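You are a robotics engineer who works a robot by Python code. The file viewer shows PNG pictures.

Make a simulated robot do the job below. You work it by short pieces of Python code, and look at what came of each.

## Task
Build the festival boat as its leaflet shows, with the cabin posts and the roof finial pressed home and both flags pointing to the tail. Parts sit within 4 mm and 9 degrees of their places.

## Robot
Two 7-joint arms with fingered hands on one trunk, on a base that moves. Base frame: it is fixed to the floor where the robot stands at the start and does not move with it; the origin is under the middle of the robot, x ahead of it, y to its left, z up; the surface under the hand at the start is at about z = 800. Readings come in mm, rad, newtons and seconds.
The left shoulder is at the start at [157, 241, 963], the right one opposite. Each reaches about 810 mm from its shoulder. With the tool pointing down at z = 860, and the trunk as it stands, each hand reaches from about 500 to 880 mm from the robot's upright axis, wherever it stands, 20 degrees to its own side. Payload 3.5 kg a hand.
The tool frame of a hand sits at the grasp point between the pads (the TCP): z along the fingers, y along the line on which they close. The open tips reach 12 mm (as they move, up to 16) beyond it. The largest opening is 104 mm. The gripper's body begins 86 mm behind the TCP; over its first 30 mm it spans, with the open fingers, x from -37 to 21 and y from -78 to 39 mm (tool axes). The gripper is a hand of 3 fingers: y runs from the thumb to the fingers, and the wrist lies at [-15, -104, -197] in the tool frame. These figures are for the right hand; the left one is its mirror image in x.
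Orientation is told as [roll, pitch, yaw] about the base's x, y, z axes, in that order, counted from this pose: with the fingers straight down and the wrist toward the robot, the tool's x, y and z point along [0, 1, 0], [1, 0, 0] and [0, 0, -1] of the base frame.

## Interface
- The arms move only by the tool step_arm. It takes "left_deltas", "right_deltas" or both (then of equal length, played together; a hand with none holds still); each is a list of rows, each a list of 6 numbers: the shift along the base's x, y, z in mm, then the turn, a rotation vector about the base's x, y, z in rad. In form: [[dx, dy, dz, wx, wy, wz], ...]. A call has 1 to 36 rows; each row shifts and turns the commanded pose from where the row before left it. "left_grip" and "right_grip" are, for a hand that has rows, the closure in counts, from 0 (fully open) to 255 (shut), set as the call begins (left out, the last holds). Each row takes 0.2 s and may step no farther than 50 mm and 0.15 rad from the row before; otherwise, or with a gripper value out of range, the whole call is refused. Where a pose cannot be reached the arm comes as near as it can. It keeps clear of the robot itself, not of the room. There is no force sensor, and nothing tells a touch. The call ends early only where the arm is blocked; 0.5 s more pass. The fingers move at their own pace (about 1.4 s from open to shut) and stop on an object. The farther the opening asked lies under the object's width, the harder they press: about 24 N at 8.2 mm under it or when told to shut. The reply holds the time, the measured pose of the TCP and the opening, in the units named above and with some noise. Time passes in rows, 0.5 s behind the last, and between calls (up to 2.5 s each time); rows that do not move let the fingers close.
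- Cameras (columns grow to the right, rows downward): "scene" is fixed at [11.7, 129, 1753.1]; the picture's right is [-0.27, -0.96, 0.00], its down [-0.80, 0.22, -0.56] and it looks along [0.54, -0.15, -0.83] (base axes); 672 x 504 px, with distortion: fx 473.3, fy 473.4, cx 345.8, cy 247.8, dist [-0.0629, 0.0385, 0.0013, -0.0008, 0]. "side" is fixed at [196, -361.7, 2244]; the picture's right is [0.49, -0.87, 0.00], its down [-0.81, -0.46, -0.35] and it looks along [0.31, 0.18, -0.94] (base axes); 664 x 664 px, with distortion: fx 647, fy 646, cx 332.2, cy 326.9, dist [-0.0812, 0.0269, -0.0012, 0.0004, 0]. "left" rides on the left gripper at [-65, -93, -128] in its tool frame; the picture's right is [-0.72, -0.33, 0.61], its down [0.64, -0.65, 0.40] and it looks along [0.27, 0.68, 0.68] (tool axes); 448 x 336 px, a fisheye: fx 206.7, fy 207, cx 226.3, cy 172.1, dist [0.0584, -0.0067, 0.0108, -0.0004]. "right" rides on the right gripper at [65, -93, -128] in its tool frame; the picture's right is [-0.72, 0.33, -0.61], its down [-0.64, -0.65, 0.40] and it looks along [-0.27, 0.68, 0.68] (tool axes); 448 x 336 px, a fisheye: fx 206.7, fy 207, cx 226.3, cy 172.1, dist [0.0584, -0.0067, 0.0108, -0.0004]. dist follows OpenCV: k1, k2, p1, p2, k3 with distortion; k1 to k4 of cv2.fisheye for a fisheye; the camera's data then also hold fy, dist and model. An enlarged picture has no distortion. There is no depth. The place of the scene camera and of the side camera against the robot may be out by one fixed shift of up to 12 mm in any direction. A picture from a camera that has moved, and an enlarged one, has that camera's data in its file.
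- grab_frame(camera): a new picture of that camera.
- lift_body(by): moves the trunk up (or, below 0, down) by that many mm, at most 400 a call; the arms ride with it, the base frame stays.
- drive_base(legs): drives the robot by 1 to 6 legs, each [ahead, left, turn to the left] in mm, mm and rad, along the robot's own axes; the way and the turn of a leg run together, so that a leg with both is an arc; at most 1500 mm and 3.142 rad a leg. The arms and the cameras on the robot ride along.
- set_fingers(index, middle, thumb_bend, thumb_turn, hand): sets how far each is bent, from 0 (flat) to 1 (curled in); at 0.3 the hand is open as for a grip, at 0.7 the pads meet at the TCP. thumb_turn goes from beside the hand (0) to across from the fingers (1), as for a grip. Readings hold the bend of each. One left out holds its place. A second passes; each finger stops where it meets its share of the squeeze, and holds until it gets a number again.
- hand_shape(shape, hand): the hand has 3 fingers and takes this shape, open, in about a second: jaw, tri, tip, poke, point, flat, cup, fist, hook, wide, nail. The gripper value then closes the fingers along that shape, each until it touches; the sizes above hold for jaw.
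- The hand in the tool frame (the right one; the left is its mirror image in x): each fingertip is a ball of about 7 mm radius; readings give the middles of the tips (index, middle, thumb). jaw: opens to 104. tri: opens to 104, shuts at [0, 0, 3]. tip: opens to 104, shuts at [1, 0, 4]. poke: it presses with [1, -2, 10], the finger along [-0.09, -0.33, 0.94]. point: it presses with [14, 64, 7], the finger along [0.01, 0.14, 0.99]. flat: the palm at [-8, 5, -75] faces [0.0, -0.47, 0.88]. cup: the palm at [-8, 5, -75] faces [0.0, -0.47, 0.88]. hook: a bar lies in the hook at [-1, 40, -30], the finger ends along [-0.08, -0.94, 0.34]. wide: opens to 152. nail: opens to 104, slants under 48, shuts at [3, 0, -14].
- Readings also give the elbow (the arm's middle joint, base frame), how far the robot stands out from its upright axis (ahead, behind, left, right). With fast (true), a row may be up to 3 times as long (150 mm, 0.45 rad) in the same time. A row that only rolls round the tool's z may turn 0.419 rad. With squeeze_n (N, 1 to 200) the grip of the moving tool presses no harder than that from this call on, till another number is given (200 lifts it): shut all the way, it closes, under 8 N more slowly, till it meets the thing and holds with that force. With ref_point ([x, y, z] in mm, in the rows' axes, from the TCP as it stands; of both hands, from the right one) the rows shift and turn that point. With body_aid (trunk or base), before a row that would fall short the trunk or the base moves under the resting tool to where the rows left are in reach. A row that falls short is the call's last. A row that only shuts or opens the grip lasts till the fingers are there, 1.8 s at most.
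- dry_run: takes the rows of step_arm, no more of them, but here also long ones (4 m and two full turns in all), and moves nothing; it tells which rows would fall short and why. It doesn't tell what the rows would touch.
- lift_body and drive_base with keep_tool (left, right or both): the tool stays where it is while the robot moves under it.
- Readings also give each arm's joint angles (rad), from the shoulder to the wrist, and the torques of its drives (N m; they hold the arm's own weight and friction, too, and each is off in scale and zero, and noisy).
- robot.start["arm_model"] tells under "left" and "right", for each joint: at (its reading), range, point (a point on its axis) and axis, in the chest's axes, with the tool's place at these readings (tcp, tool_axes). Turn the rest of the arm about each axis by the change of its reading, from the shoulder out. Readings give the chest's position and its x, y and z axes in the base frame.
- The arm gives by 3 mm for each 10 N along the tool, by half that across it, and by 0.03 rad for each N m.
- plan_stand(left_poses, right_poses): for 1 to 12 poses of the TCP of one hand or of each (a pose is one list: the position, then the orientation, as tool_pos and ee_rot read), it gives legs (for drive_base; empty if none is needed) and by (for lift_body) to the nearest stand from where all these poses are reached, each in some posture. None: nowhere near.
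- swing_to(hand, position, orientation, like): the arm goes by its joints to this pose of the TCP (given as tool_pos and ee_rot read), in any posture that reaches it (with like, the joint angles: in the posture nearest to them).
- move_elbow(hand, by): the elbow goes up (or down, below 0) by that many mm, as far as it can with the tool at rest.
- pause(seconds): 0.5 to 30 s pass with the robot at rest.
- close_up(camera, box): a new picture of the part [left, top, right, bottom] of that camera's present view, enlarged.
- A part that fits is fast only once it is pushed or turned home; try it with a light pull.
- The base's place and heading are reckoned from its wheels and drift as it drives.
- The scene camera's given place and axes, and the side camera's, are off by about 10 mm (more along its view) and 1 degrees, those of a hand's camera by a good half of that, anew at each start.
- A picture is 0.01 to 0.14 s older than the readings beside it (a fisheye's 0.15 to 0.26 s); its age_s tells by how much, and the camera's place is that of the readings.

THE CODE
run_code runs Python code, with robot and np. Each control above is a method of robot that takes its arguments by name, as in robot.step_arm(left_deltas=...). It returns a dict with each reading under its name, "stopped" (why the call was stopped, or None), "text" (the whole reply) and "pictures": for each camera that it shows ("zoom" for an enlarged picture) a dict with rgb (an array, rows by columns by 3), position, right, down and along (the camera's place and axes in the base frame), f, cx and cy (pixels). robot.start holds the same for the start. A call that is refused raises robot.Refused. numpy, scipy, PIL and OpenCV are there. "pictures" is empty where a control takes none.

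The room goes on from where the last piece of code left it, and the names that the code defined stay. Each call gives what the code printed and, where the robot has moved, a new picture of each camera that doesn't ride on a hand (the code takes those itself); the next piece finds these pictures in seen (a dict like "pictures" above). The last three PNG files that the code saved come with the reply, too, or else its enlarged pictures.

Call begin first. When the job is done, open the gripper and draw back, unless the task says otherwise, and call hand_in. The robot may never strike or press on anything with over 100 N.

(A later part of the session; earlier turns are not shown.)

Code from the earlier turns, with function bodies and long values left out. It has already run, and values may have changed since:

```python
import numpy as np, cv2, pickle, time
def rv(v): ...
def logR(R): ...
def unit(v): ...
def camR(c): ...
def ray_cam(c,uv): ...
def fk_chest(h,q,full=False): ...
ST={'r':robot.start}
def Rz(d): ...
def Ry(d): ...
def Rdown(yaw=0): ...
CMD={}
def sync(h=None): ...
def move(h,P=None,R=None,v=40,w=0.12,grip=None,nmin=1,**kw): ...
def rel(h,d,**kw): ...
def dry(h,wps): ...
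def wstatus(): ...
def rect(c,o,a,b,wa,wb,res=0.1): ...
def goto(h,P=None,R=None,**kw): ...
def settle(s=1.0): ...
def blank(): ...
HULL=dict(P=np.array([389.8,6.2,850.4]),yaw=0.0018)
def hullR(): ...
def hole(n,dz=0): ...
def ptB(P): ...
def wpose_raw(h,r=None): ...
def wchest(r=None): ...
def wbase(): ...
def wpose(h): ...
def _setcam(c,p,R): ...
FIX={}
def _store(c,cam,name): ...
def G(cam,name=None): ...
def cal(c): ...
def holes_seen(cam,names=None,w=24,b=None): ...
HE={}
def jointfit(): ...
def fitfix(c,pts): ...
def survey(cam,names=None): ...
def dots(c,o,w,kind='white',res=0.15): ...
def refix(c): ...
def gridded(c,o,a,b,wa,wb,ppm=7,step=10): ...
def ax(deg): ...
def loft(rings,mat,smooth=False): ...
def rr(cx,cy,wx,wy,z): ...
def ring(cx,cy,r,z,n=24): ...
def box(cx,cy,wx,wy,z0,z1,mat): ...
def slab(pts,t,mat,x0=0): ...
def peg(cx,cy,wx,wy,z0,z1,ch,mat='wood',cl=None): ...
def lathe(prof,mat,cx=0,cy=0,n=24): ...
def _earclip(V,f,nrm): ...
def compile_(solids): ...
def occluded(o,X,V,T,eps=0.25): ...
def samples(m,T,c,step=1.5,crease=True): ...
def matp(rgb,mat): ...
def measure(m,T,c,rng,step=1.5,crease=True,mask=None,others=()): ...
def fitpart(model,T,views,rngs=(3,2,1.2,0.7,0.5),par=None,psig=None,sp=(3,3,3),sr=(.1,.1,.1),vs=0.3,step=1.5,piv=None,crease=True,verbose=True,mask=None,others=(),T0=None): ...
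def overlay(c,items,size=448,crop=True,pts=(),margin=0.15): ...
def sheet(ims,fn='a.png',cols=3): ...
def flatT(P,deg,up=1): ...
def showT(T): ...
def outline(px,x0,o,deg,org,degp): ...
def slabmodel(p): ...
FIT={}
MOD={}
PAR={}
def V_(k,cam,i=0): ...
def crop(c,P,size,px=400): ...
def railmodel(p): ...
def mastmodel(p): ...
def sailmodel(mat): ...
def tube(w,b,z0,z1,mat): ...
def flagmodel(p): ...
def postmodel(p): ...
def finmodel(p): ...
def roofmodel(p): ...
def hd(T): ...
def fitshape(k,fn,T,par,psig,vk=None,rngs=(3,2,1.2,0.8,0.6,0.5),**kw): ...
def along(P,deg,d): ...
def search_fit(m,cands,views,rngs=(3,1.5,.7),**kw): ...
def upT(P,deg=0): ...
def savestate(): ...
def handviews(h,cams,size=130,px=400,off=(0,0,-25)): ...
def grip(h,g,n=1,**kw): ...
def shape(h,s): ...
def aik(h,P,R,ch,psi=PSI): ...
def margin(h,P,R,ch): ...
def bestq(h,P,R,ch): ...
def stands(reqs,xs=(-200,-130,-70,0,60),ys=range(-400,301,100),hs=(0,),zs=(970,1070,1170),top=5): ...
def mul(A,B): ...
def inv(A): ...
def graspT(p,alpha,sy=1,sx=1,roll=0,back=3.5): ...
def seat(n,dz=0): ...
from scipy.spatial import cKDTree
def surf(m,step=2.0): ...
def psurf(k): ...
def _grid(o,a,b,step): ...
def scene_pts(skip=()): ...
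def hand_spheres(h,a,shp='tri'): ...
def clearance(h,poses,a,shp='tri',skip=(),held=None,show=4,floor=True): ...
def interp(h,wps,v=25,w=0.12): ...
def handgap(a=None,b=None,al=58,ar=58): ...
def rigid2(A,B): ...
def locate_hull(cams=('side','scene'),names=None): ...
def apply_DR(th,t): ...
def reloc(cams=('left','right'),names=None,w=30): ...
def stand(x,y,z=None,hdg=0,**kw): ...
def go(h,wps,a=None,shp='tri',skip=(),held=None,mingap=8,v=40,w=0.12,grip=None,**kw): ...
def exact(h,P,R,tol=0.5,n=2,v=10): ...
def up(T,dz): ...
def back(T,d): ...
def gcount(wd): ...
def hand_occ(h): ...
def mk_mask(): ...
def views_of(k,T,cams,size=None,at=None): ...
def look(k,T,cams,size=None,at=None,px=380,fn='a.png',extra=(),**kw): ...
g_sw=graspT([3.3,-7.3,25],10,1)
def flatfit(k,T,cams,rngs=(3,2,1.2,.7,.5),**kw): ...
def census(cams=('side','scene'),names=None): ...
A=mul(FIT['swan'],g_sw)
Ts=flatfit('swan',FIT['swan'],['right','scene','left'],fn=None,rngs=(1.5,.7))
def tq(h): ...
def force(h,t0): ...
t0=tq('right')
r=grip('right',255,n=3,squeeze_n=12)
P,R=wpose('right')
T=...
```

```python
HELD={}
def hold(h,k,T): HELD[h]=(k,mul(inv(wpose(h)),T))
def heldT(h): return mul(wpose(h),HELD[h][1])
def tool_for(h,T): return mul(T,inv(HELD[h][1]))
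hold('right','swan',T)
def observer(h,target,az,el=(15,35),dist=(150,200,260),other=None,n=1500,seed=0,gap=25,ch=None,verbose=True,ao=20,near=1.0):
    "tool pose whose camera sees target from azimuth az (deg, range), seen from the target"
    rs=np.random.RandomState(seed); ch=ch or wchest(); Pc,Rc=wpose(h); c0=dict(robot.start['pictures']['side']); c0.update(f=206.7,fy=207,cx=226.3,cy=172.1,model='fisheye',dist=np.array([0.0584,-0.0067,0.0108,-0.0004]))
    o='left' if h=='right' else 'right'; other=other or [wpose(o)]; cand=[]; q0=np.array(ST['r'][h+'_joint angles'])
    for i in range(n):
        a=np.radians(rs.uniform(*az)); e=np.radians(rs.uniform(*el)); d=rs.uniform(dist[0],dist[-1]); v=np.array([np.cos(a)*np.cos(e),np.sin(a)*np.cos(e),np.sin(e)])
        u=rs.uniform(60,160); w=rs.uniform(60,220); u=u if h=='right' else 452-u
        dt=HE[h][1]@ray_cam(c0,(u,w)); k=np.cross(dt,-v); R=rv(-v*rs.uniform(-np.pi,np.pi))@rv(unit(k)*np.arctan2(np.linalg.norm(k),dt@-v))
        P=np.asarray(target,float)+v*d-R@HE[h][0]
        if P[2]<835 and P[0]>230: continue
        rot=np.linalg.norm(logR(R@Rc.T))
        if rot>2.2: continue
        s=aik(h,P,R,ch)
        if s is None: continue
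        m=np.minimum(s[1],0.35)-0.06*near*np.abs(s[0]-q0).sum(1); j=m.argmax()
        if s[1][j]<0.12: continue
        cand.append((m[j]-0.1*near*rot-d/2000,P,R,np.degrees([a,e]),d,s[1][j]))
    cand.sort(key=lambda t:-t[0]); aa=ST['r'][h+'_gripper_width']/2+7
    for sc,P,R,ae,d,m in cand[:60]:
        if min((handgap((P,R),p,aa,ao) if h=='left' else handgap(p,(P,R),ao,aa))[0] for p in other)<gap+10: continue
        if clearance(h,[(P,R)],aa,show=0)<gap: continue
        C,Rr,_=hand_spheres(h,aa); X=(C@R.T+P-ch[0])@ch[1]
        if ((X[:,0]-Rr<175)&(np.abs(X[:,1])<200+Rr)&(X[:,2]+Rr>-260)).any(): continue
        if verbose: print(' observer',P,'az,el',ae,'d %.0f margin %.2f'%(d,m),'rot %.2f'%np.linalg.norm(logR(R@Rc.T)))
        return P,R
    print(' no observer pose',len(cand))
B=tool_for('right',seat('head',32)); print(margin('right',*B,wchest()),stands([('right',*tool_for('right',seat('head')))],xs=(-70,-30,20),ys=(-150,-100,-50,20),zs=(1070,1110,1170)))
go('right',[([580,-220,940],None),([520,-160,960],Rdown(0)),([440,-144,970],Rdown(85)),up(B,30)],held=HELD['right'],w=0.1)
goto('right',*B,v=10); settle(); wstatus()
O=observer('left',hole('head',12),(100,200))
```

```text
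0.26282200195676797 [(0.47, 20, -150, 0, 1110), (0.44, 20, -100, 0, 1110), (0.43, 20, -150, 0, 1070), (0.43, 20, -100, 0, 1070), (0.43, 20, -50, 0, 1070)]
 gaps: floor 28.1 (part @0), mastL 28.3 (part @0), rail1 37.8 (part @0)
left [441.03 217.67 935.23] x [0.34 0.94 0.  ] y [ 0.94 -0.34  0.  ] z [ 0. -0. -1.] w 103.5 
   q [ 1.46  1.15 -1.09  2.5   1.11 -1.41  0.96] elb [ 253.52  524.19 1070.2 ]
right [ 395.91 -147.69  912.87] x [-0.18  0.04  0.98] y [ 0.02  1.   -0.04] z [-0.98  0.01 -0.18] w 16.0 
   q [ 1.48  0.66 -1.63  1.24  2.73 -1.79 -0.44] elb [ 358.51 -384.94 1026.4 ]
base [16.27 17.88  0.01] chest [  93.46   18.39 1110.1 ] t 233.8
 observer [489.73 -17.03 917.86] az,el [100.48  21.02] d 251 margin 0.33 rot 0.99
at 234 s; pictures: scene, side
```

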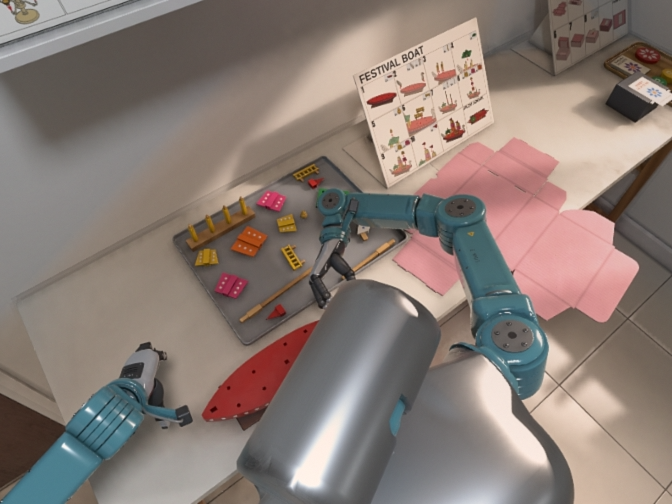

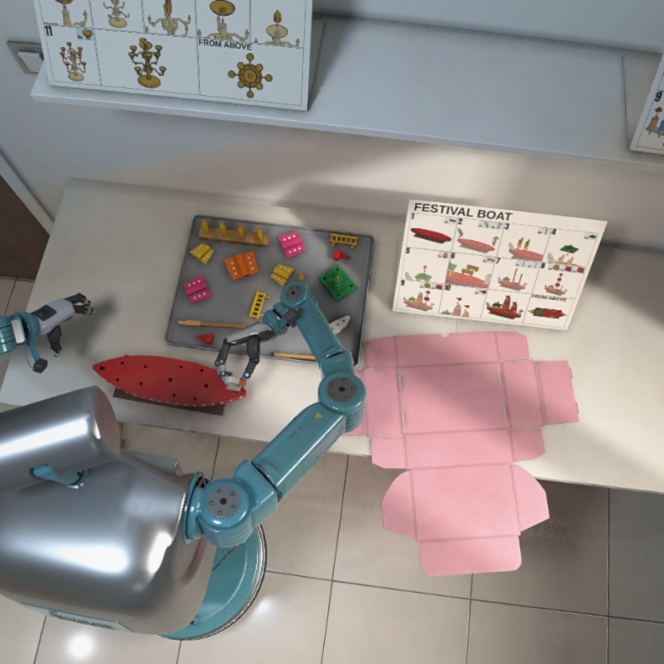

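```python
O=observer('left',hole('head',15),(115,170),el=(18,38),dist=(140,230),n=3000)
go('left',[O]); settle()
def tie(cam,views,names):
    "shift a hand camera's pictures so that the nearby holes fall where the hull has them"
    hs=holes_seen(cam,names,w=20)
    if not hs: print(' tie: no holes'); return
    p0=views[0]['position']; R=camR(views[0]); A=np.eye(3)/1.0**2; b=np.zeros(3)
    for n,p,d in hs:
        D=R@d; M=(np.eye(3)-np.outer(D,D))/0.1**2; A+=M; b+=M@(hole(n)-p0)
    s=np.linalg.solve(A,b); print(' tie',cam,[n for n,_,_ in hs],s)
    for v in views: v['position']=v['position']+s
def check(h,target,cams,names=None,size=None,at=None,rngs=(3,2,1.2,.7,.5),tip=(0,0,-20),px=380,fn='a.png',ref=None,**kw):
    k=HELD[h][0]; T=heldT(h); vs=views_of(k,T,cams,size,at); sg=[]
    for v in vs:
        if v['cam'] in('left','right') and v['cam']!=h and names: tie(v['cam'],[v],names); sg.append(0.15)
        else: sg.append(0.12 if v['cam'] in FIX else 0.5)
    oth=[(MOD[o],FIT[o]) for o in PLACED if o!=k]
    T2,info=fitpart(MOD[k],T,vs,rngs=rngs,mask=mk_mask(),vs=sg,others=oth,**kw); hold(h,k,T2); FIT[k]=T2
    e=(T2[0]+T2[1]@np.array(tip,float))-(target[0]+target[1]@np.array(tip,float)); ang=np.degrees(logR(T2[1]@target[1].T))
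    print(' in hand shifted',T2[0]-T[0],np.degrees(logR(T2[1]@T[1].T)),'\n TIP-target',e,'ang',ang)
    if fn: sheet([overlay(c,[(MOD[k],(T2[0]+s,T2[1]))],px,pts=[target[0]] if ref is None else ref) for c,s in zip(vs,info['sh'])],fn,cols=4)
    return e,ang
PLACED=[]
check('right',seat('head'),['left','side','right'],['head','fore','r4','r2'],size=120,at=(0,0,15))
```

```text
no observer pose 744
Traceback (most recent call last):
  File "code43", line 3, in <module>
    go('left',[O]); settle()
    ~~^^^^^^^^^^^^
TypeError: cannot unpack non-iterable NoneType object
at 234 s; pictures: none, as the robot has not moved
```

```python
def observer(h,target,az,el=(15,35),dist=(150,260),other=None,n=2500,seed=0,gap=25,ch=None,verbose=True,ao=20,near=1.0,via=(),body=130):
    "tool pose whose camera sees target from azimuth az (deg, range), seen from the target"
    rs=np.random.RandomState(seed); live=ch is None; ch=ch or wchest(); sync(h); Pc,Rc=wpose(h); c0=dict(f=206.7,fy=207,cx=226.3,cy=172.1,model='fisheye',dist=np.array([0.0584,-0.0067,0.0108,-0.0004]))
    o='left' if h=='right' else 'right'; other=other or [wpose(o)]; cand=[]; q0=np.array(ST['r'][h+'_joint angles']); aa=ST['r'][h+'_gripper_width']/2+7; C,Rr,_=hand_spheres(h,aa)
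    sp=np.vstack([v[::3] for v in scene_pts().values()]); tr=cKDTree(sp); why={}
    for i in range(n):
        a=np.radians(rs.uniform(*az)); e=np.radians(rs.uniform(*el)); d=rs.uniform(dist[0],dist[-1]); v=np.array([np.cos(a)*np.cos(e),np.sin(a)*np.cos(e),np.sin(e)])
        u=rs.uniform(55,165); w=rs.uniform(55,225); u=u if h=='right' else 452-u
        dt=HE[h][1]@ray_cam(c0,(u,w)); k=np.cross(dt,-v); R=rv(-v*rs.uniform(-np.pi,np.pi))@rv(unit(k)*np.arctan2(np.linalg.norm(k),dt@-v))
        P=np.asarray(target,float)+v*d-R@HE[h][0]; X=C@R.T+P
        rot=np.linalg.norm(logR(R@Rc.T))
        if rot>2.3 or ((X[:,2]-Rr<805+gap)&(X[:,0]+Rr>280)).any(): continue
        Xc=(X-ch[0])@ch[1]
        if ((Xc[:,0]-Rr<body)&(np.abs(Xc[:,1])<170+Rr)&(Xc[:,2]+Rr>-220)).any(): why['body']=why.get('body',0)+1; continue
        if (tr.query(X,distance_upper_bound=100)[0]-Rr).min()<gap: why['scene']=why.get('scene',0)+1; continue
        s=aik(h,P,R,ch)
        if s is None: continue
        m=np.minimum(s[1],0.35)-0.06*near*np.abs(s[0]-q0).sum(1); j=m.argmax()
        if s[1][j]<0.1: why['ik']=why.get('ik',0)+1; continue
        if min((handgap((P,R),p,aa,ao) if h=='left' else handgap(p,(P,R),ao,aa))[0] for p in other)<gap+10: why['hand']=why.get('hand',0)+1; continue
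        cand.append((m[j]-0.1*near*rot-d/1000,P,R,np.degrees([a,e]),d,s[1][j]))
    cand.sort(key=lambda t:-t[0])
    for sc,P,R,ae,d,m in cand[:15]:
        if live and 'every row' not in dry(h,list(via)+[(P,R)]): why['dry']=why.get('dry',0)+1; continue
        if verbose: print(' observer',P,'az,el',ae,'d %.0f margin %.2f'%(d,m),'rot %.2f'%np.linalg.norm(logR(R@Rc.T)))
        return P,R
    print(' no observer pose',len(cand),why)
def tie(cam,views,names):
    "shift a hand camera's pictures so that the nearby holes fall where the hull has them"
    hs=holes_seen(cam,names,w=20)
    if not hs: print(' tie: no holes'); return False
    p0=views[0]['position']; R=camR(views[0]); A=np.eye(3)/0.7**2; b=np.zeros(3)
    for n,p,d in hs:
        D=R@d; M=(np.eye(3)-np.outer(D,D))/0.1**2; A+=M; b+=M@(hole(n)-p0)
    s=np.linalg.solve(A,b); print(' tie',cam,[n for n,_,_ in hs],s)
    for v in views: v['position']=v['position']+s
    return True
def check(h,target,cams,names=None,size=None,at=None,rngs=(3,2,1.2,.7,.5),tip=(0,0,-20),px=380,fn='a.png',ref=None,**kw):
    k=HELD[h][0]; T=heldT(h); vs=views_of(k,T,cams,size,at); sg=[]
    for v in vs:
        if v['cam'] in('left','right') and names and tie(v['cam'],[v],names): sg.append(0.15)
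        else: sg.append(0.12 if v['cam'] in FIX else 0.5)
    oth=[(MOD[o],FIT[o]) for o in PLACED if o!=k]
    T2,info=fitpart(MOD[k],T,vs,rngs=rngs,mask=mk_mask(),vs=sg,others=oth,**kw); hold(h,k,T2); FIT[k]=T2
    e=(T2[0]+T2[1]@np.array(tip,float))-(target[0]+target[1]@np.array(tip,float)); ang=np.degrees(logR(T2[1]@target[1].T))
    print(' in hand shifted',T2[0]-T[0],np.degrees(logR(T2[1]@T[1].T)),'\n TIP-target',e,'ang',ang)
    if fn: sheet([overlay(c,[(MOD[k],(T2[0]+s,T2[1]))],px,pts=[target[0]] if ref is None else ref) for c,s in zip(vs,info['sh'])],fn,cols=4)
    return e,ang
PLACED=[]; FIT['swan']=heldT('right')
O=observer('left',hole('head',15),(110,170),el=(18,40),dist=(140,260))
go('left',[O]); settle()
check('right',seat('head'),['left','side','right'],['head','fore','r4','r2'],size=120,at=(0,0,15))
```

```text
observer [474.63  -9.57 899.03] az,el [117.1   34.86] d 201 margin 0.29 rot 0.60
 gaps: hull 27.5 (thumb @10), floor 77.5 (thumb @10), flag1 78.4 (index @10)
 hands (np.float64(35.6), 'index', 'palm')
 tie left ['head', 'fore', 'r4', 'r2'] [ 1.1   0.09 -0.06]
 tie: no holes
 fit inl ['le 199/221', 'si 150/177', 'ri 100/141'] sd [0.11 0.12 0.16] [0.1  0.06 0.17] shift [0.09 0.06 0.44]
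 in hand shifted [-0.7   0.02  0.56] [ 0.02 -0.45 -1.9 ] 
 TIP-target [-1.85  0.68 33.15] ang [-0.2  -0.77 -2.08]
at 236 s; pictures: scene, side, a.png
```

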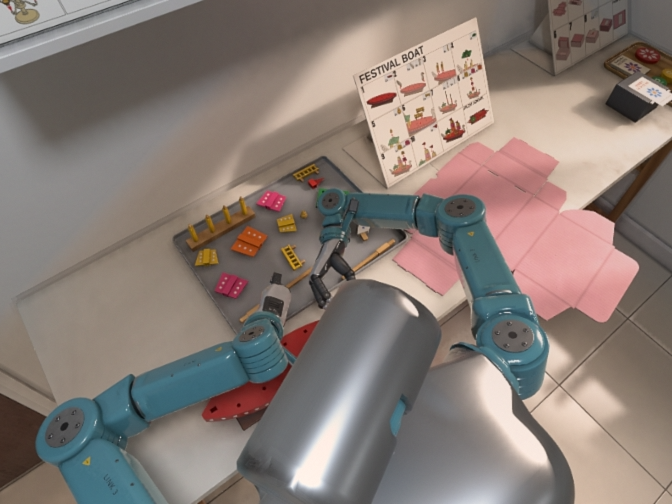

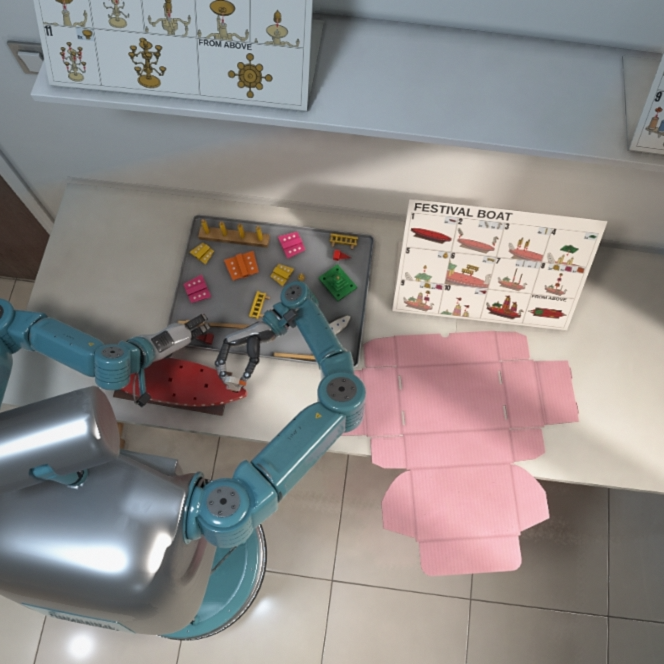

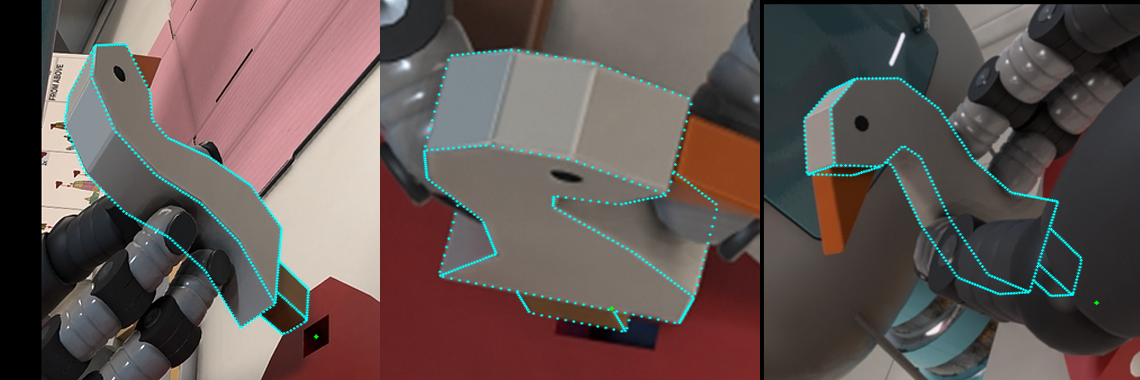

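```python
def nudge(h,T,v=6,rot=True,tip=(0,0,-20)):
    "move the held part from its last measured pose to T by a pure delta"
    k=HELD[h][0]; F=FIT[k]
    if not rot: T=(T[0]+(T[1]-F[1])@np.array(tip,float),F[1])
    D=mul(T,inv(F)); Pm=mul(F,inv(HELD[h][1])); Pn=mul(D,Pm); P,R=CMD[h]
    move(h,P+(Pn[0]-Pm[0]),D[1]@R,v=v,w=0.03); FIT[k]=T; settle(.7)
def upright(c,P,size,px=400):
    "the picture re-projected with z up, looking at P"
    d=unit(np.asarray(P)-c['position']); a=unit(np.cross(d,[0,0,1])); b=np.cross(d,a); return rect(c,P,a,b,size,size,size/(px-1))[:px,:px]
for i in range(2):
    nudge('right',seat('head',22.5))
    e,ang=check('right',seat('head'),['left','side','right'],['head','fore','r4','r2'],size=120,at=(0,0,15),rngs=(1.5,1,.6,.5))
    if np.linalg.norm(e[:2])<0.4 and np.abs(ang).max()<0.7: break
```

```text
tie left ['fore', 'r4', 'r2'] [0.96 0.04 0.03]
 tie: no holes
 fit inl ['le 158/220', 'si 152/186', 'ri 108/141'] sd [0.11 0.12 0.16] [0.12 0.06 0.18] shift [0.03 0.02 0.57]
 in hand shifted [ 0.67  0.07 -0.5 ] [-0.08 -0.08  0.49] 
 TIP-target [ 0.71  0.21 22.17] ang [-0.08  0.16  0.75]
 tie left ['fore', 'r4', 'r2'] [1.01 0.06 0.08]
 tie: no holes
 fit inl ['le 163/220', 'si 135/177', 'ri 105/141'] sd [0.11 0.12 0.16] [0.13 0.06 0.18] shift [0.02 0.02 0.5 ]
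 in hand shifted [ 0.17 -0.29  0.35] [-0.07  0.04 -0.24] 
 TIP-target [ 0.28 -0.19 21.95] ang [ 0.24 -0.18 -0.33]
at 239 s; pictures: scene, side, a.png
```

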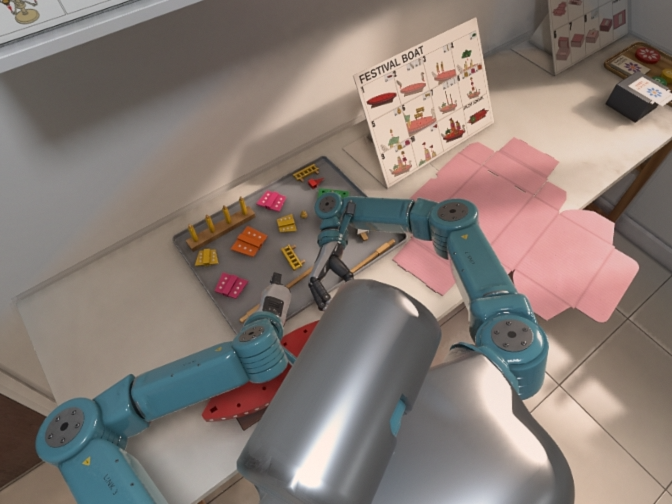

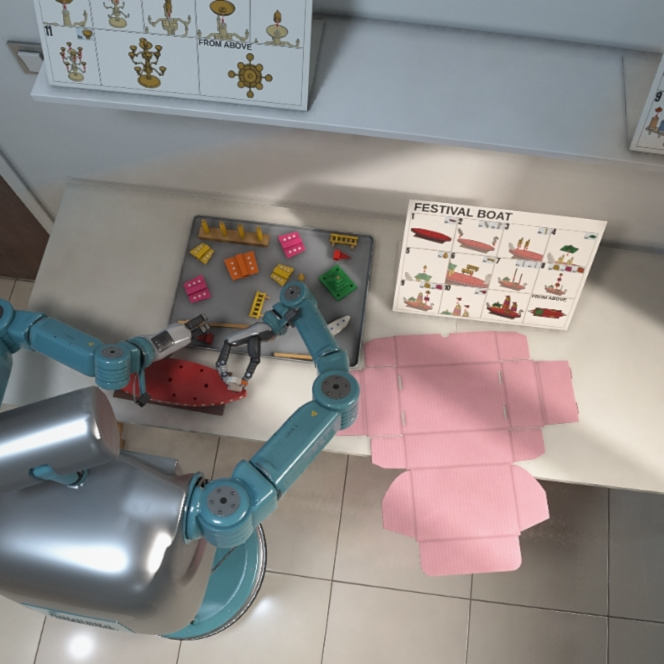

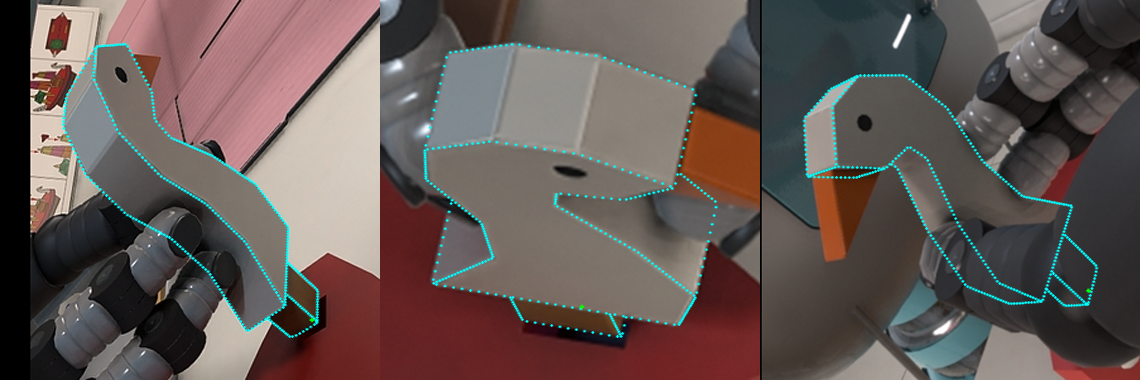

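```python
def lower(h,dist,step=2.5,fmax=6,first=1.0,d=(0,0,-1),quiet=False,t0=None):
    "go down by dist in steps, stop when the torques show a push"
    d=unit(d); P0=wpose(h)[0]; done=0; log=[]; ok=True
    if t0 is None: rel(h,d*first,v=5); done=first; t0=tq(h)
    while done<dist-1e-6:
        s=min(step,dist-done); rel(h,d*s,v=1.5); done+=s; F=force(h,t0); log.append('%.1f:%s'%(done,np.round(F,1).tolist()))
        if -F@d>fmax or np.linalg.norm(F-d*(F@d))>fmax*1.3: ok=False; break
    settle(.5); ST['t0']=t0
    if not quiet: print(' lower',' '.join(log))
    print(' moved',wpose(h)[0]-P0,'cmd',done,'F',force(h,t0)); return ok,done
def deckmask(fn):
    return lambda X,c: fn(X,c)&(X[:,2]>HULL['P'][2]+0.3)
_mk0=mk_mask
def mk_mask():
    f=_mk0()
    def mask(X,c):
        L=(X-HULL['P'])@hullR(); inside=(np.abs(L[:,0])<50)&(np.abs(L[:,1]-5)<185)&(L[:,2]<0.3)
        return f(X,c)&~inside
    return mask
clearance('right',[tool_for('right',seat('head'))],15,skip=('swan',))
rel('right',[-0.2,0.15,0]); ok,d=lower('right',22.5)
check('right',seat('head'),['left','side','right'],['fore','r4','r2'],size=120,at=(0,0,15),rngs=(2,1,.6,.5))
```

```text
gaps: hull 12.5 (middle @0), mastL 46.2 (palm @0), rim 47.2 (palm2 @0), floor 48.1 (palm @0)
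 lower 3.5:[0.1, 0.1, 0.1] 6.0:[-0.2, 0.9, 0.3] 8.5:[-0.2, 0.6, 0.3] 11.0:[-0.1, 0.4, 0.3] 13.5:[-0.3, 0.7, 0.4] 16.0:[0.1, 0.8, 0.3] 18.5:[-0.2, 0.7, 0.5] 21.0:[0.4, 0.0, 0.1] 22.5:[-0.0, 0.7, 0.9]
 moved [  0.75  -1.01 -22.94] cmd 22.5 F [-0.61  1.24  0.96]
 tie left ['fore', 'r4', 'r2'] [ 1.03 -0.01  0.01]
 tie: no holes
 fit inl ['le 137/181', 'si 142/174', 'ri 94/141'] sd [0.11 0.11 0.16] [0.12 0.07 0.18] shift [0.04 0.04 0.66]
 in hand shifted [-0.7   0.49  0.57] [0.51 1.06 0.17] 
 TIP-target [-0.23 -0.19  0.76] ang [ 0.74  0.95 -0.1 ]
at 247 s; pictures: scene, side, a.png
```

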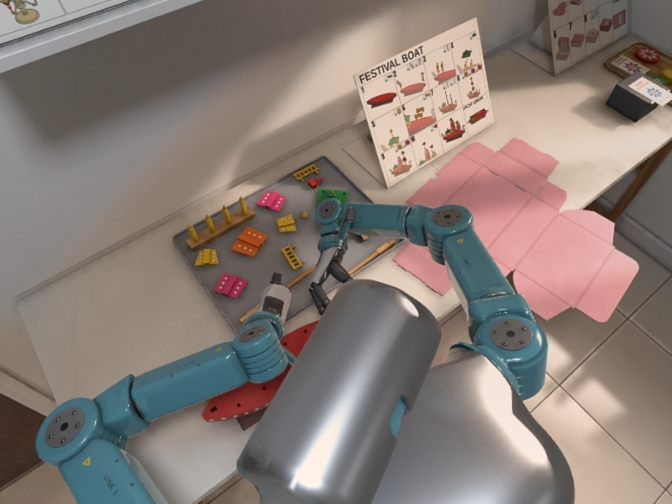

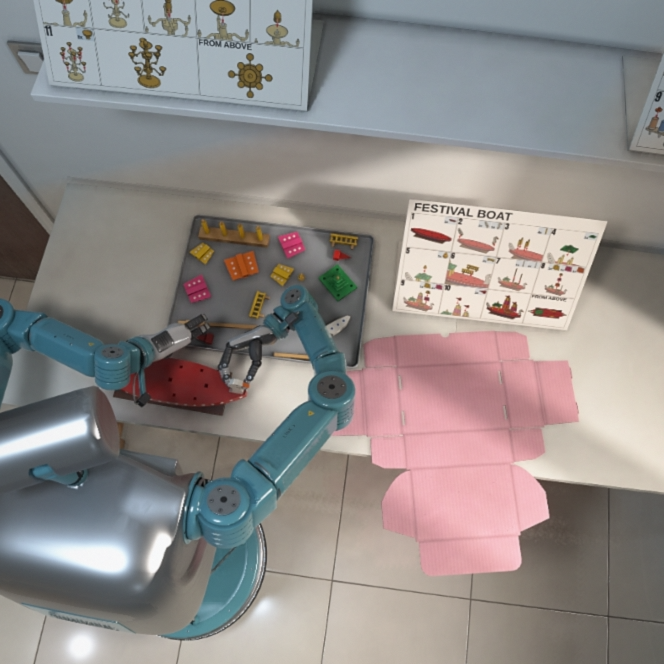

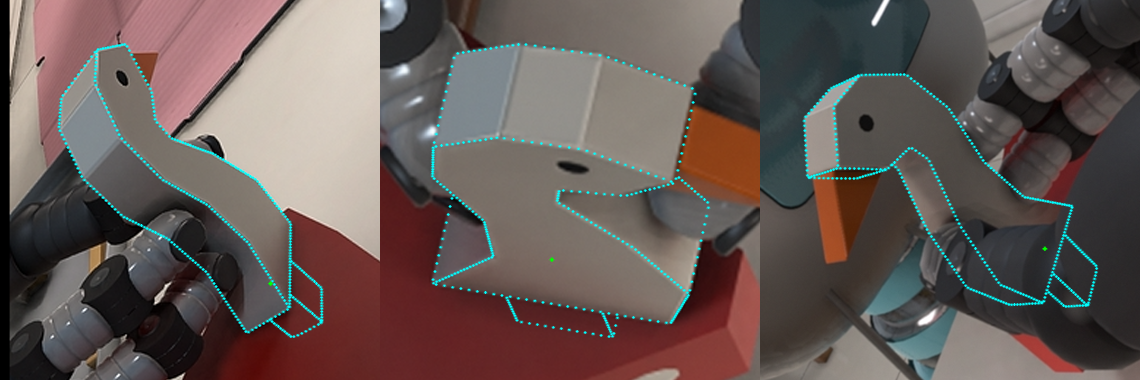

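```python
lower('right',1.5,step=0.75,t0=ST['t0'])
grip('right',gcount(38),n=2); k='swan'; HELD.pop('right'); PLACED.append(k)
sync('right'); T=CMD['right']; go('right',[back(T,45),up(back(T,60),70)],mingap=1,v=15); settle()
def verify(k,target,cams,fn='a.png',**kw):
    oth=[(MOD[o],FIT[o]) for o in PLACED if o!=k]
    T=look(k,target,cams,fn=fn,others=oth,**kw); FIT[k]=T; return T
verify('swan',seat('head'),['left','side'],rngs=(2,1,.6,.5)); savestate()
print(stands([('right',*mul(FIT['tail'],graspT([3.3,16,25],10,1)))],top=8,xs=(-70,-30,20),ys=range(-200,301,50)))
print(stands([('right',*mul(seat('tail'),graspT([3.3,16,25],10,1)))],top=8,xs=(-70,-30,20),ys=range(-200,301,50)))
```

```text
lower 0.8:[-0.2, 0.9, 2.3] 1.5:[-0.6, 0.6, 2.7]
 moved [-0.34  0.15 -0.11] cmd 1.5 F [-0.64  0.69  3.05]
right hand would fall short: row 2 (row 2: joint 5, 6 at its end (1 is at the shoulder); short by 36.0 mm and 0.0 rad; the last pose is in reach with the trunk moved by -50.0 mm; with body_aid the robot looks for a place from which the rows are in reach)
right fingertips at the last pose, as now bent (base frame): [[466.0, 48.0, 966.0], [469.0, 48.0, 949.0], [488.0, -1.0, 959.0]]
Traceback (most recent call last):
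  File "code47", line 4, in <module>
    sync('right'); T=CMD['right']; go('right',[back(T,45),up(back(T,60),70)],mingap=1,v=15); settle()
                                   ~~^^^^^^^^^^^^^^^^^^^^^^^^^^^^^^^^^^^^^^^^^^^^^^^^^^^^^^
RuntimeError: not in reach
at 250 s; pictures: scene, side
```

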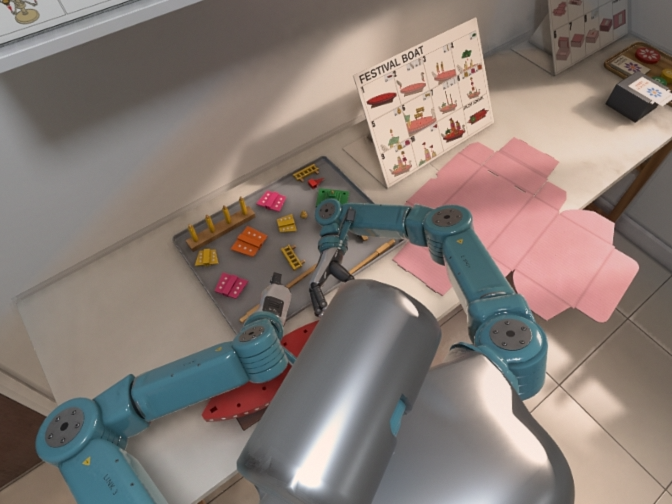

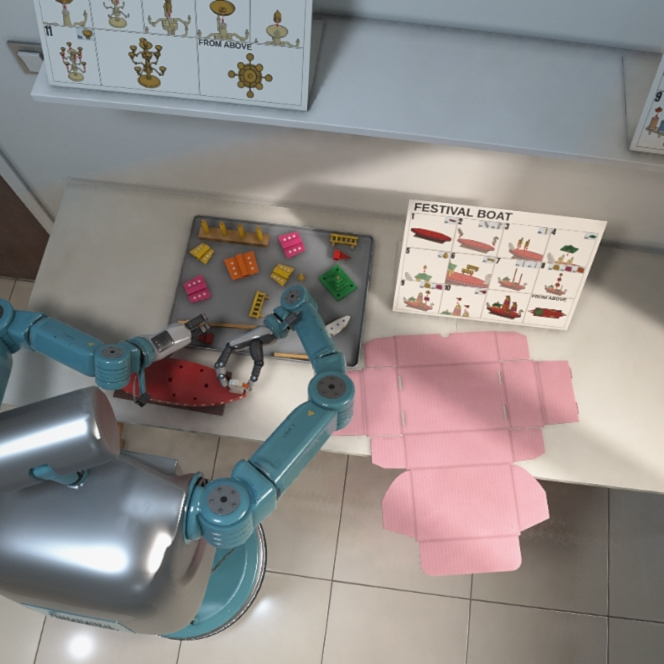

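```python
sync('right'); T=CMD['right']; go('right',[back(T,32),(back(T,40)[0]+[0,-20,60],Ry(-30)@T[1]),([450,-220,980],Rdown(60))],mingap=1,v=15); settle()
def verify(k,target,cams,fn='a.png',**kw):
    oth=[(MOD[o],FIT[o]) for o in PLACED if o!=k]
    T=look(k,target,cams,fn=fn,others=oth,**kw); FIT[k]=T; return T
verify('swan',seat('head'),['left','side'],rngs=(2,1,.6,.5)); savestate()
print(stands([('right',*mul(FIT['tail'],graspT([3.3,16,25],10,1)))],top=8,xs=(-70,-30,20),ys=range(-200,301,50)))
print(stands([('right',*mul(seat('tail'),graspT([3.3,16,25],10,1)))],top=8,xs=(-70,-30,20),ys=range(-200,301,50)))
print(PAR['tail'][4:].reshape(-1,2))
```

```text
gaps: swan 5.6 (thumb @0), hull 11.4 (middle @0), mastL 45.4 (palm @0)
 hands (np.float64(35.4), 'index', 'middle')
 fit inl ['le 143/176', 'si 113/141'] sd [0.24 0.27 0.34] [0.18 0.11 0.2 ] shift [0.17 0.17]
 swan moved [ 0.1  -0.52  0.08] turn [-0.17 -0.06 -0.34]
[(0.5, 20, 300, 0, 970), (0.45, 20, 250, 0, 970), (0.42, 20, 200, 0, 1070), (0.41, -30, 200, 0, 970), (0.41, 20, 50, 0, 1170), (0.41, 20, 250, 0, 1070), (0.39, 20, 0, 0, 1170), (0.37, 20, -50, 0, 1170)]
[(0.48, 20, 250, 0, 1070), (0.47, 20, 200, 0, 1070), (0.46, 20, 150, 0, 1070), (0.43, 20, 100, 0, 970), (0.41, -30, 200, 0, 970), (0.41, -30, 250, 0, 970), (0.41, 20, 100, 0, 1070), (0.41, 20, 150, 0, 970)]
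[[-13.69   0.  ]
 [ 15.72   0.  ]
 [ 25.71  13.84]
 [ 35.87  34.19]
 [ 37.75  55.93]
 [ 29.83  55.81]
 [ 10.94  36.63]
 [ -4.48  16.93]]
at 255 s; pictures: scene, side, a.png
```

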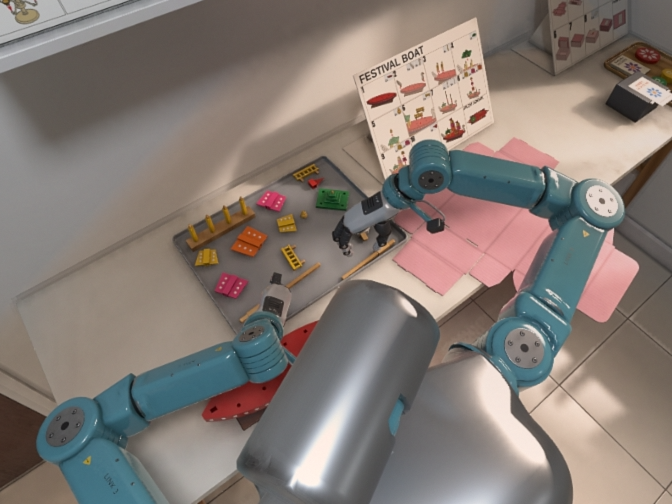

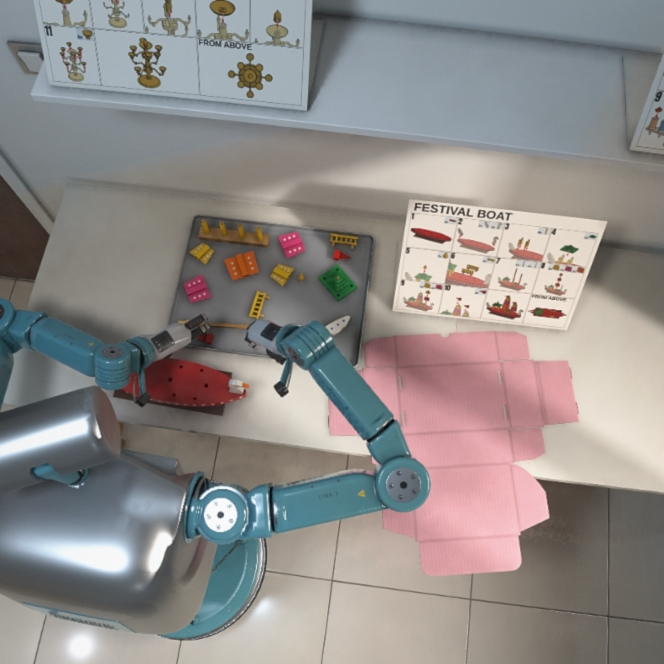

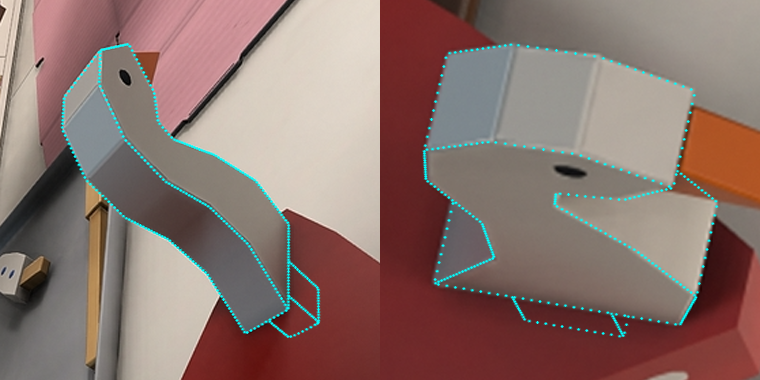

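```python
for al in (0,5):
    g_tl=graspT([2.2+al*.13,17.9,25.8],al,1,roll=-29); A=mul(FIT['tail'],g_tl); B=mul(seat('tail'),g_tl)
    print(al,margin('right',*A,wchest()),stands([('right',*A),('right',*back(A,50))],top=4,xs=(-30,20,60),ys=range(-200,301,50),zs=(970,1040,1110,1170)))
    print(stands([('right',*B),('right',*up(B,40)),('right',*back(B,35))],top=4,xs=(-70,-30,20),ys=range(-200,351,50),zs=(970,1040,1110,1170)))
    print(stands([('right',*A),('right',*back(A,50)),('right',*B),('right',*up(B,40)),('right',*back(B,35))],top=4,xs=(-70,-30,20,60),ys=range(-200,351,50),zs=(970,1040,1110,1170)))
    clearance('right',[A],27); clearance('right',[B],27,skip=('tail',))
blank()
```

```text
0 0.27589727331616754 [(0.56, 60, 300, 0, 970), (0.49, 20, 250, 0, 970), (0.48, 60, 250, 0, 1040), (0.46, 60, 250, 0, 970)]
[(0.29, 20, 100, 0, 1040), (0.28, 20, 150, 0, 1040), (0.28, 20, 250, 0, 1040), (0.26, 20, 200, 0, 1040)]
[(0.36, 60, 200, 0, 1110), (0.33, 60, 250, 0, 1110), (0.3, 60, 150, 0, 1110), (0.29, 60, 250, 0, 1040)]
 gaps: floor 0.3 (middle @0), tail 6.8 (thumb @0), rim 26.1 (index @0), roof 37.3 (thumb @0)
 gaps: hull 6.1 (middle @0), floor 33.9 (middle @0), rim 57.2 (palm @0), pink1 63.6 (palm @0)
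5 0.24573439558834087 [(0.49, 60, 250, 0, 970), (0.47, 60, 250, 0, 1040), (0.44, 20, 200, 0, 970), (0.43, 60, 200, 0, 1110)]
[(0.35, 20, 100, 0, 1040), (0.32, 20, 150, 0, 1040), (0.31, 20, 200, 0, 1040), (0.3, 20, 250, 0, 1040)]
[(0.39, 60, 200, 0, 1110), (0.34, 60, 150, 0, 1110), (0.34, 60, 250, 0, 1040), (0.32, 20, 150, 0, 1040)]
 gaps: floor 0.2 (index @0), tail 6.8 (thumb @0), rim 25.6 (index @0), roof 36.6 (thumb @0)
 gaps: hull 6.2 (middle @0), floor 36.8 (middle @0), mastL inf (index @0), pink1 inf (index @0)
at 255 s; pictures: z.png
```

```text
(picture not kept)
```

```python
go('left',[up(wpose('left'),70),([400,200,1040],Rdown(-20))]); go('right',[([470,-260,1040],Rdown(0))])
stand(20,170,1040); settle(); locate_hull(); reloc()
grip('right',gcount(44))
A=mul(FIT['tail'],g_tl)
go('right',[([560,-280,930],Rdown(-60)),back(A,35)]); settle(); print(exact('right',*back(A,35)))
Tt=flatfit('tail',FIT['tail'],['right','scene','side']); wstatus()
```

```text
gaps: hull 27.8 (thumb @0), floor 77.8 (thumb @0), flag1 78.8 (index @0)
 gaps: swan 80.1 (index @0), floor 170.2 (index @0)
 base [ 21.34 177.85   0.01] chest z 1042.0
 hull moved [ 0.02 -0.03] 0.01 deg n 15 rms 0.03
 drift at hull [-0.03 -2.31] -0.21 deg n 15 rms 0.32
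 gaps: tail 27.8 (index @20), floor 35.1 (index @20), rim 43.3 (index @20)
[-0.15 -0.16  0.23]
 fit inl ['ri 103/111', 'sc 149/214', 'si 152/172'] sd [0.2  0.19 0.27] [0.29 0.24 0.08] shift [0.21 0.1  0.14]
 tail moved [ 0.08 -0.23 -0.03] turn [-0.14 -0.31  0.03]
left [430.54 354.86 937.27] x [ 0.34  0.94 -0.02] y [ 0.94 -0.34 -0.08] z [-0.08  0.01 -1.  ] w 103.5 
   q [ 1.59  0.94 -0.73  2.51  1.45 -1.8   1.06] elb [ 334.55  647.37 1000.8 ]
right [ 596.46 -343.77  851.86] x [ 0.76 -0.65 -0.08] y [-0.65 -0.76 -0.01] z [-0.06  0.06 -1.  ] w 41.8 
   q [ 2.    0.74 -1.8   0.81  1.29 -2.01  2.21] elb [ 387.17 -251.59 1057.9 ]
base [ 22.02 176.83   0.  ] chest [ 126.61  171.93 1040.4 ] t 272.0
at 272 s; pictures: scene, side, a.png
```

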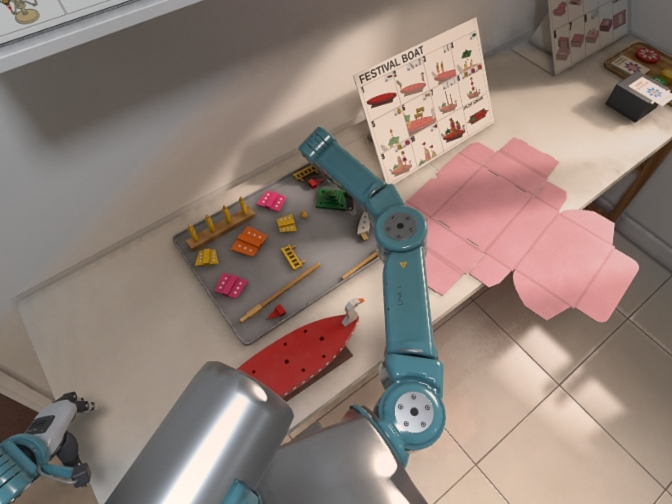

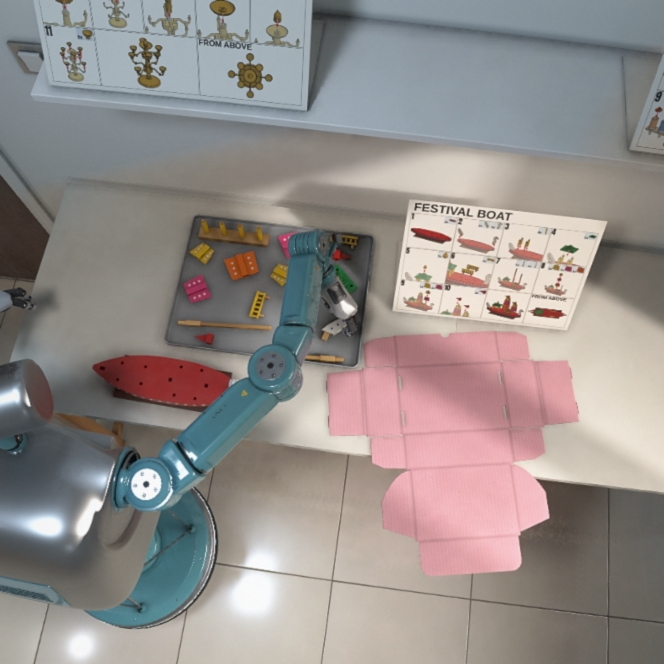

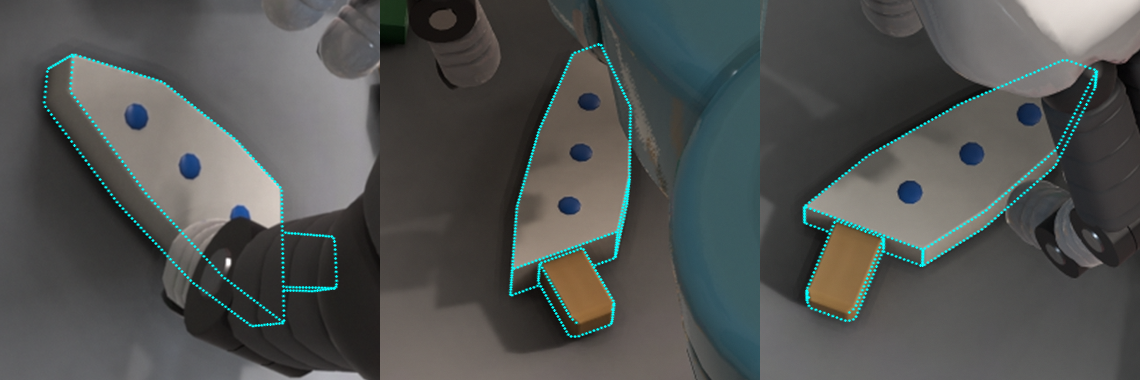

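```python
def tips(h): P,R=wpose(h); return np.array(ST['r'][h+'_fingertips'])@R.T+P
def pick(h,k,g,sq=10,lift=30,cams=None,pre=5,extra=0.3,fn='a.png',rngs=(4,3,2,1.2,.7,.5),dirn=None,**kw):
    A=mul(FIT[k],g); d=A[1][:,2] if dirn is None else unit(dirn); H=(A[0]-pre*d,A[1])
    goto(h,*H,v=8); settle(.5); e=exact(h,*H); t0=tq(h)
    rel(h,A[0]-H[0]-0.6*e+[0,0,-extra],v=2); settle(.5); print(' at',wpose(h)[0]-A[0],'F',force(h,t0),'tips z',tips(h)[:,2])
    r=grip(h,255,n=4,squeeze_n=sq); settle(.5); print(' closed',r[h+'_gripper_width'],ST['r'][h+'_fingertips'],'F',force(h,t0))
    g2=mul(inv(FIT[k]),wpose(h))
    rel(h,[0,0,lift],v=6); settle(); print(' lifted',ST['r'][h+'_gripper_width'],ST['r'][h+'_fingertips'])
    T=look(k,mul(wpose(h),inv(g2)),cams or [h,'scene','side'],rngs=rngs,extra=tips(h),fn=fn,**kw); hold(h,k,T); FIT[k]=T
pick('right','tail',g_tl,sq=10)
```

```text
at [-0.73  0.15  0.54] F [-0.15 -0.35  1.62] tips z [811.92 813.63 815.16]
 closed 17.5 [[9.4, 13.9, 3.6], [-8.3, 15.6, 3.6], [1.0, -20.1, 2.7]] F [0.16 0.02 1.31]
 lifted 17.1 [[8.9, 15.4, 3.9], [-9.1, 14.3, 5.2], [0.1, -19.5, 3.2]]
 fit inl ['ri 72/88', 'sc 130/211', 'si 113/144'] sd [0.21 0.19 0.35] [0.37 0.32 0.12] shift [0.13 0.08 0.18]
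 tail moved [ 0.91  1.76 -1.46] turn [-1.41 -1.52  1.5 ]
at 282 s; pictures: scene, side, a.png
```

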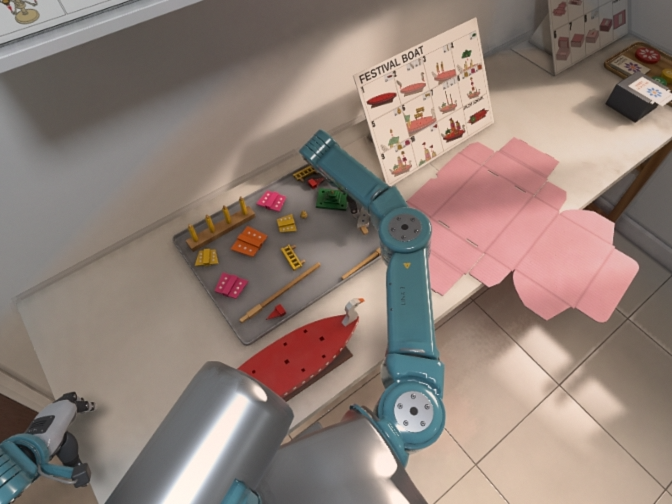

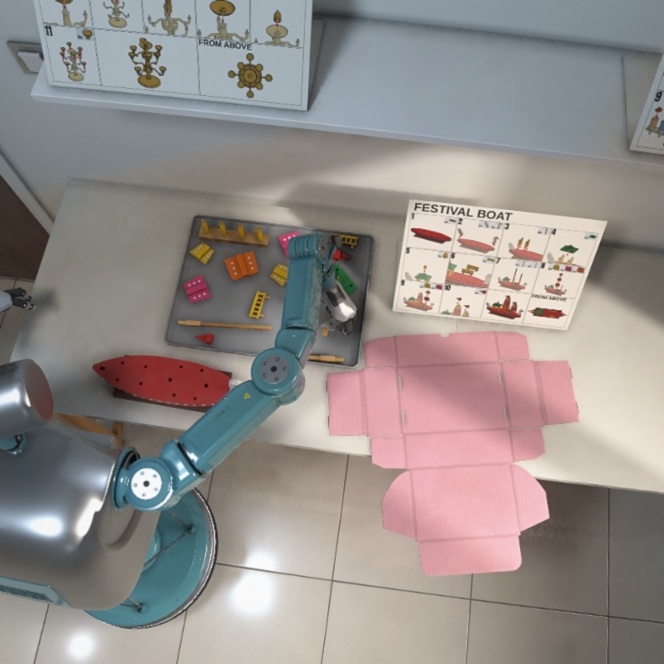

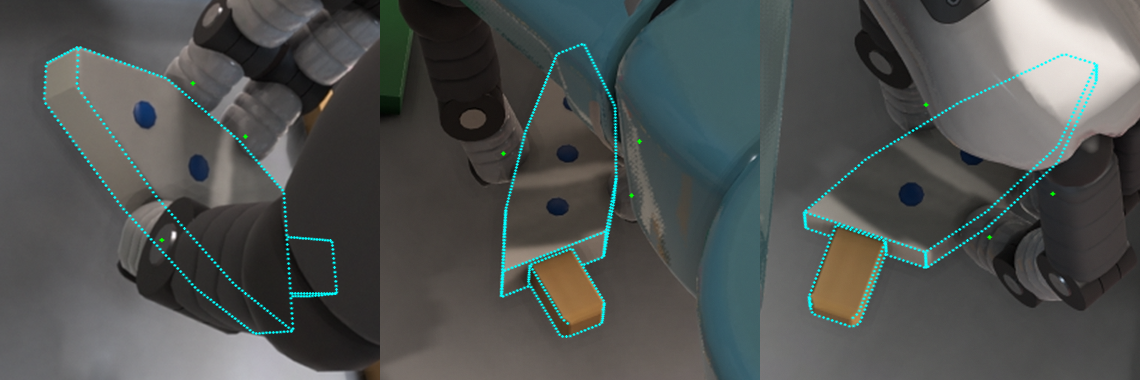

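```python
B=tool_for('right',seat('tail',32))
go('left',[([420,420,980],Rdown(-20))])
go('right',[([590,-330,940],None),([560,-180,980],Rdown(-40)),([500,0,990],Rdown(40)),([450,120,980],Rdown(85)),up(B,30)],held=HELD['right'],w=0.1)
goto('right',*B,v=10); settle(); FIT['tail']=heldT('right')
O=observer('left',hole('tail',15),(110,190),el=(15,40),dist=(140,260))
go('left',[O]); settle()
check('right',seat('tail'),['left','side','right'],['tail','p1','p2','p3','p4'],size=120,at=(0,8,15)); wstatus()
```

```text
gaps: floor 121.3 (middle @0)
 gaps: floor 27.4 (part @0), hull 42.1 (part @50), mastS 43.2 (part @0)
 no observer pose 0 {'body': 944, 'ik': 136, 'scene': 10}
Traceback (most recent call last):
  File "code52", line 7, in <module>
    go('left',[O]); settle()
    ~~^^^^^^^^^^^^
TypeError: cannot unpack non-iterable NoneType object
at 297 s; pictures: scene, side
```

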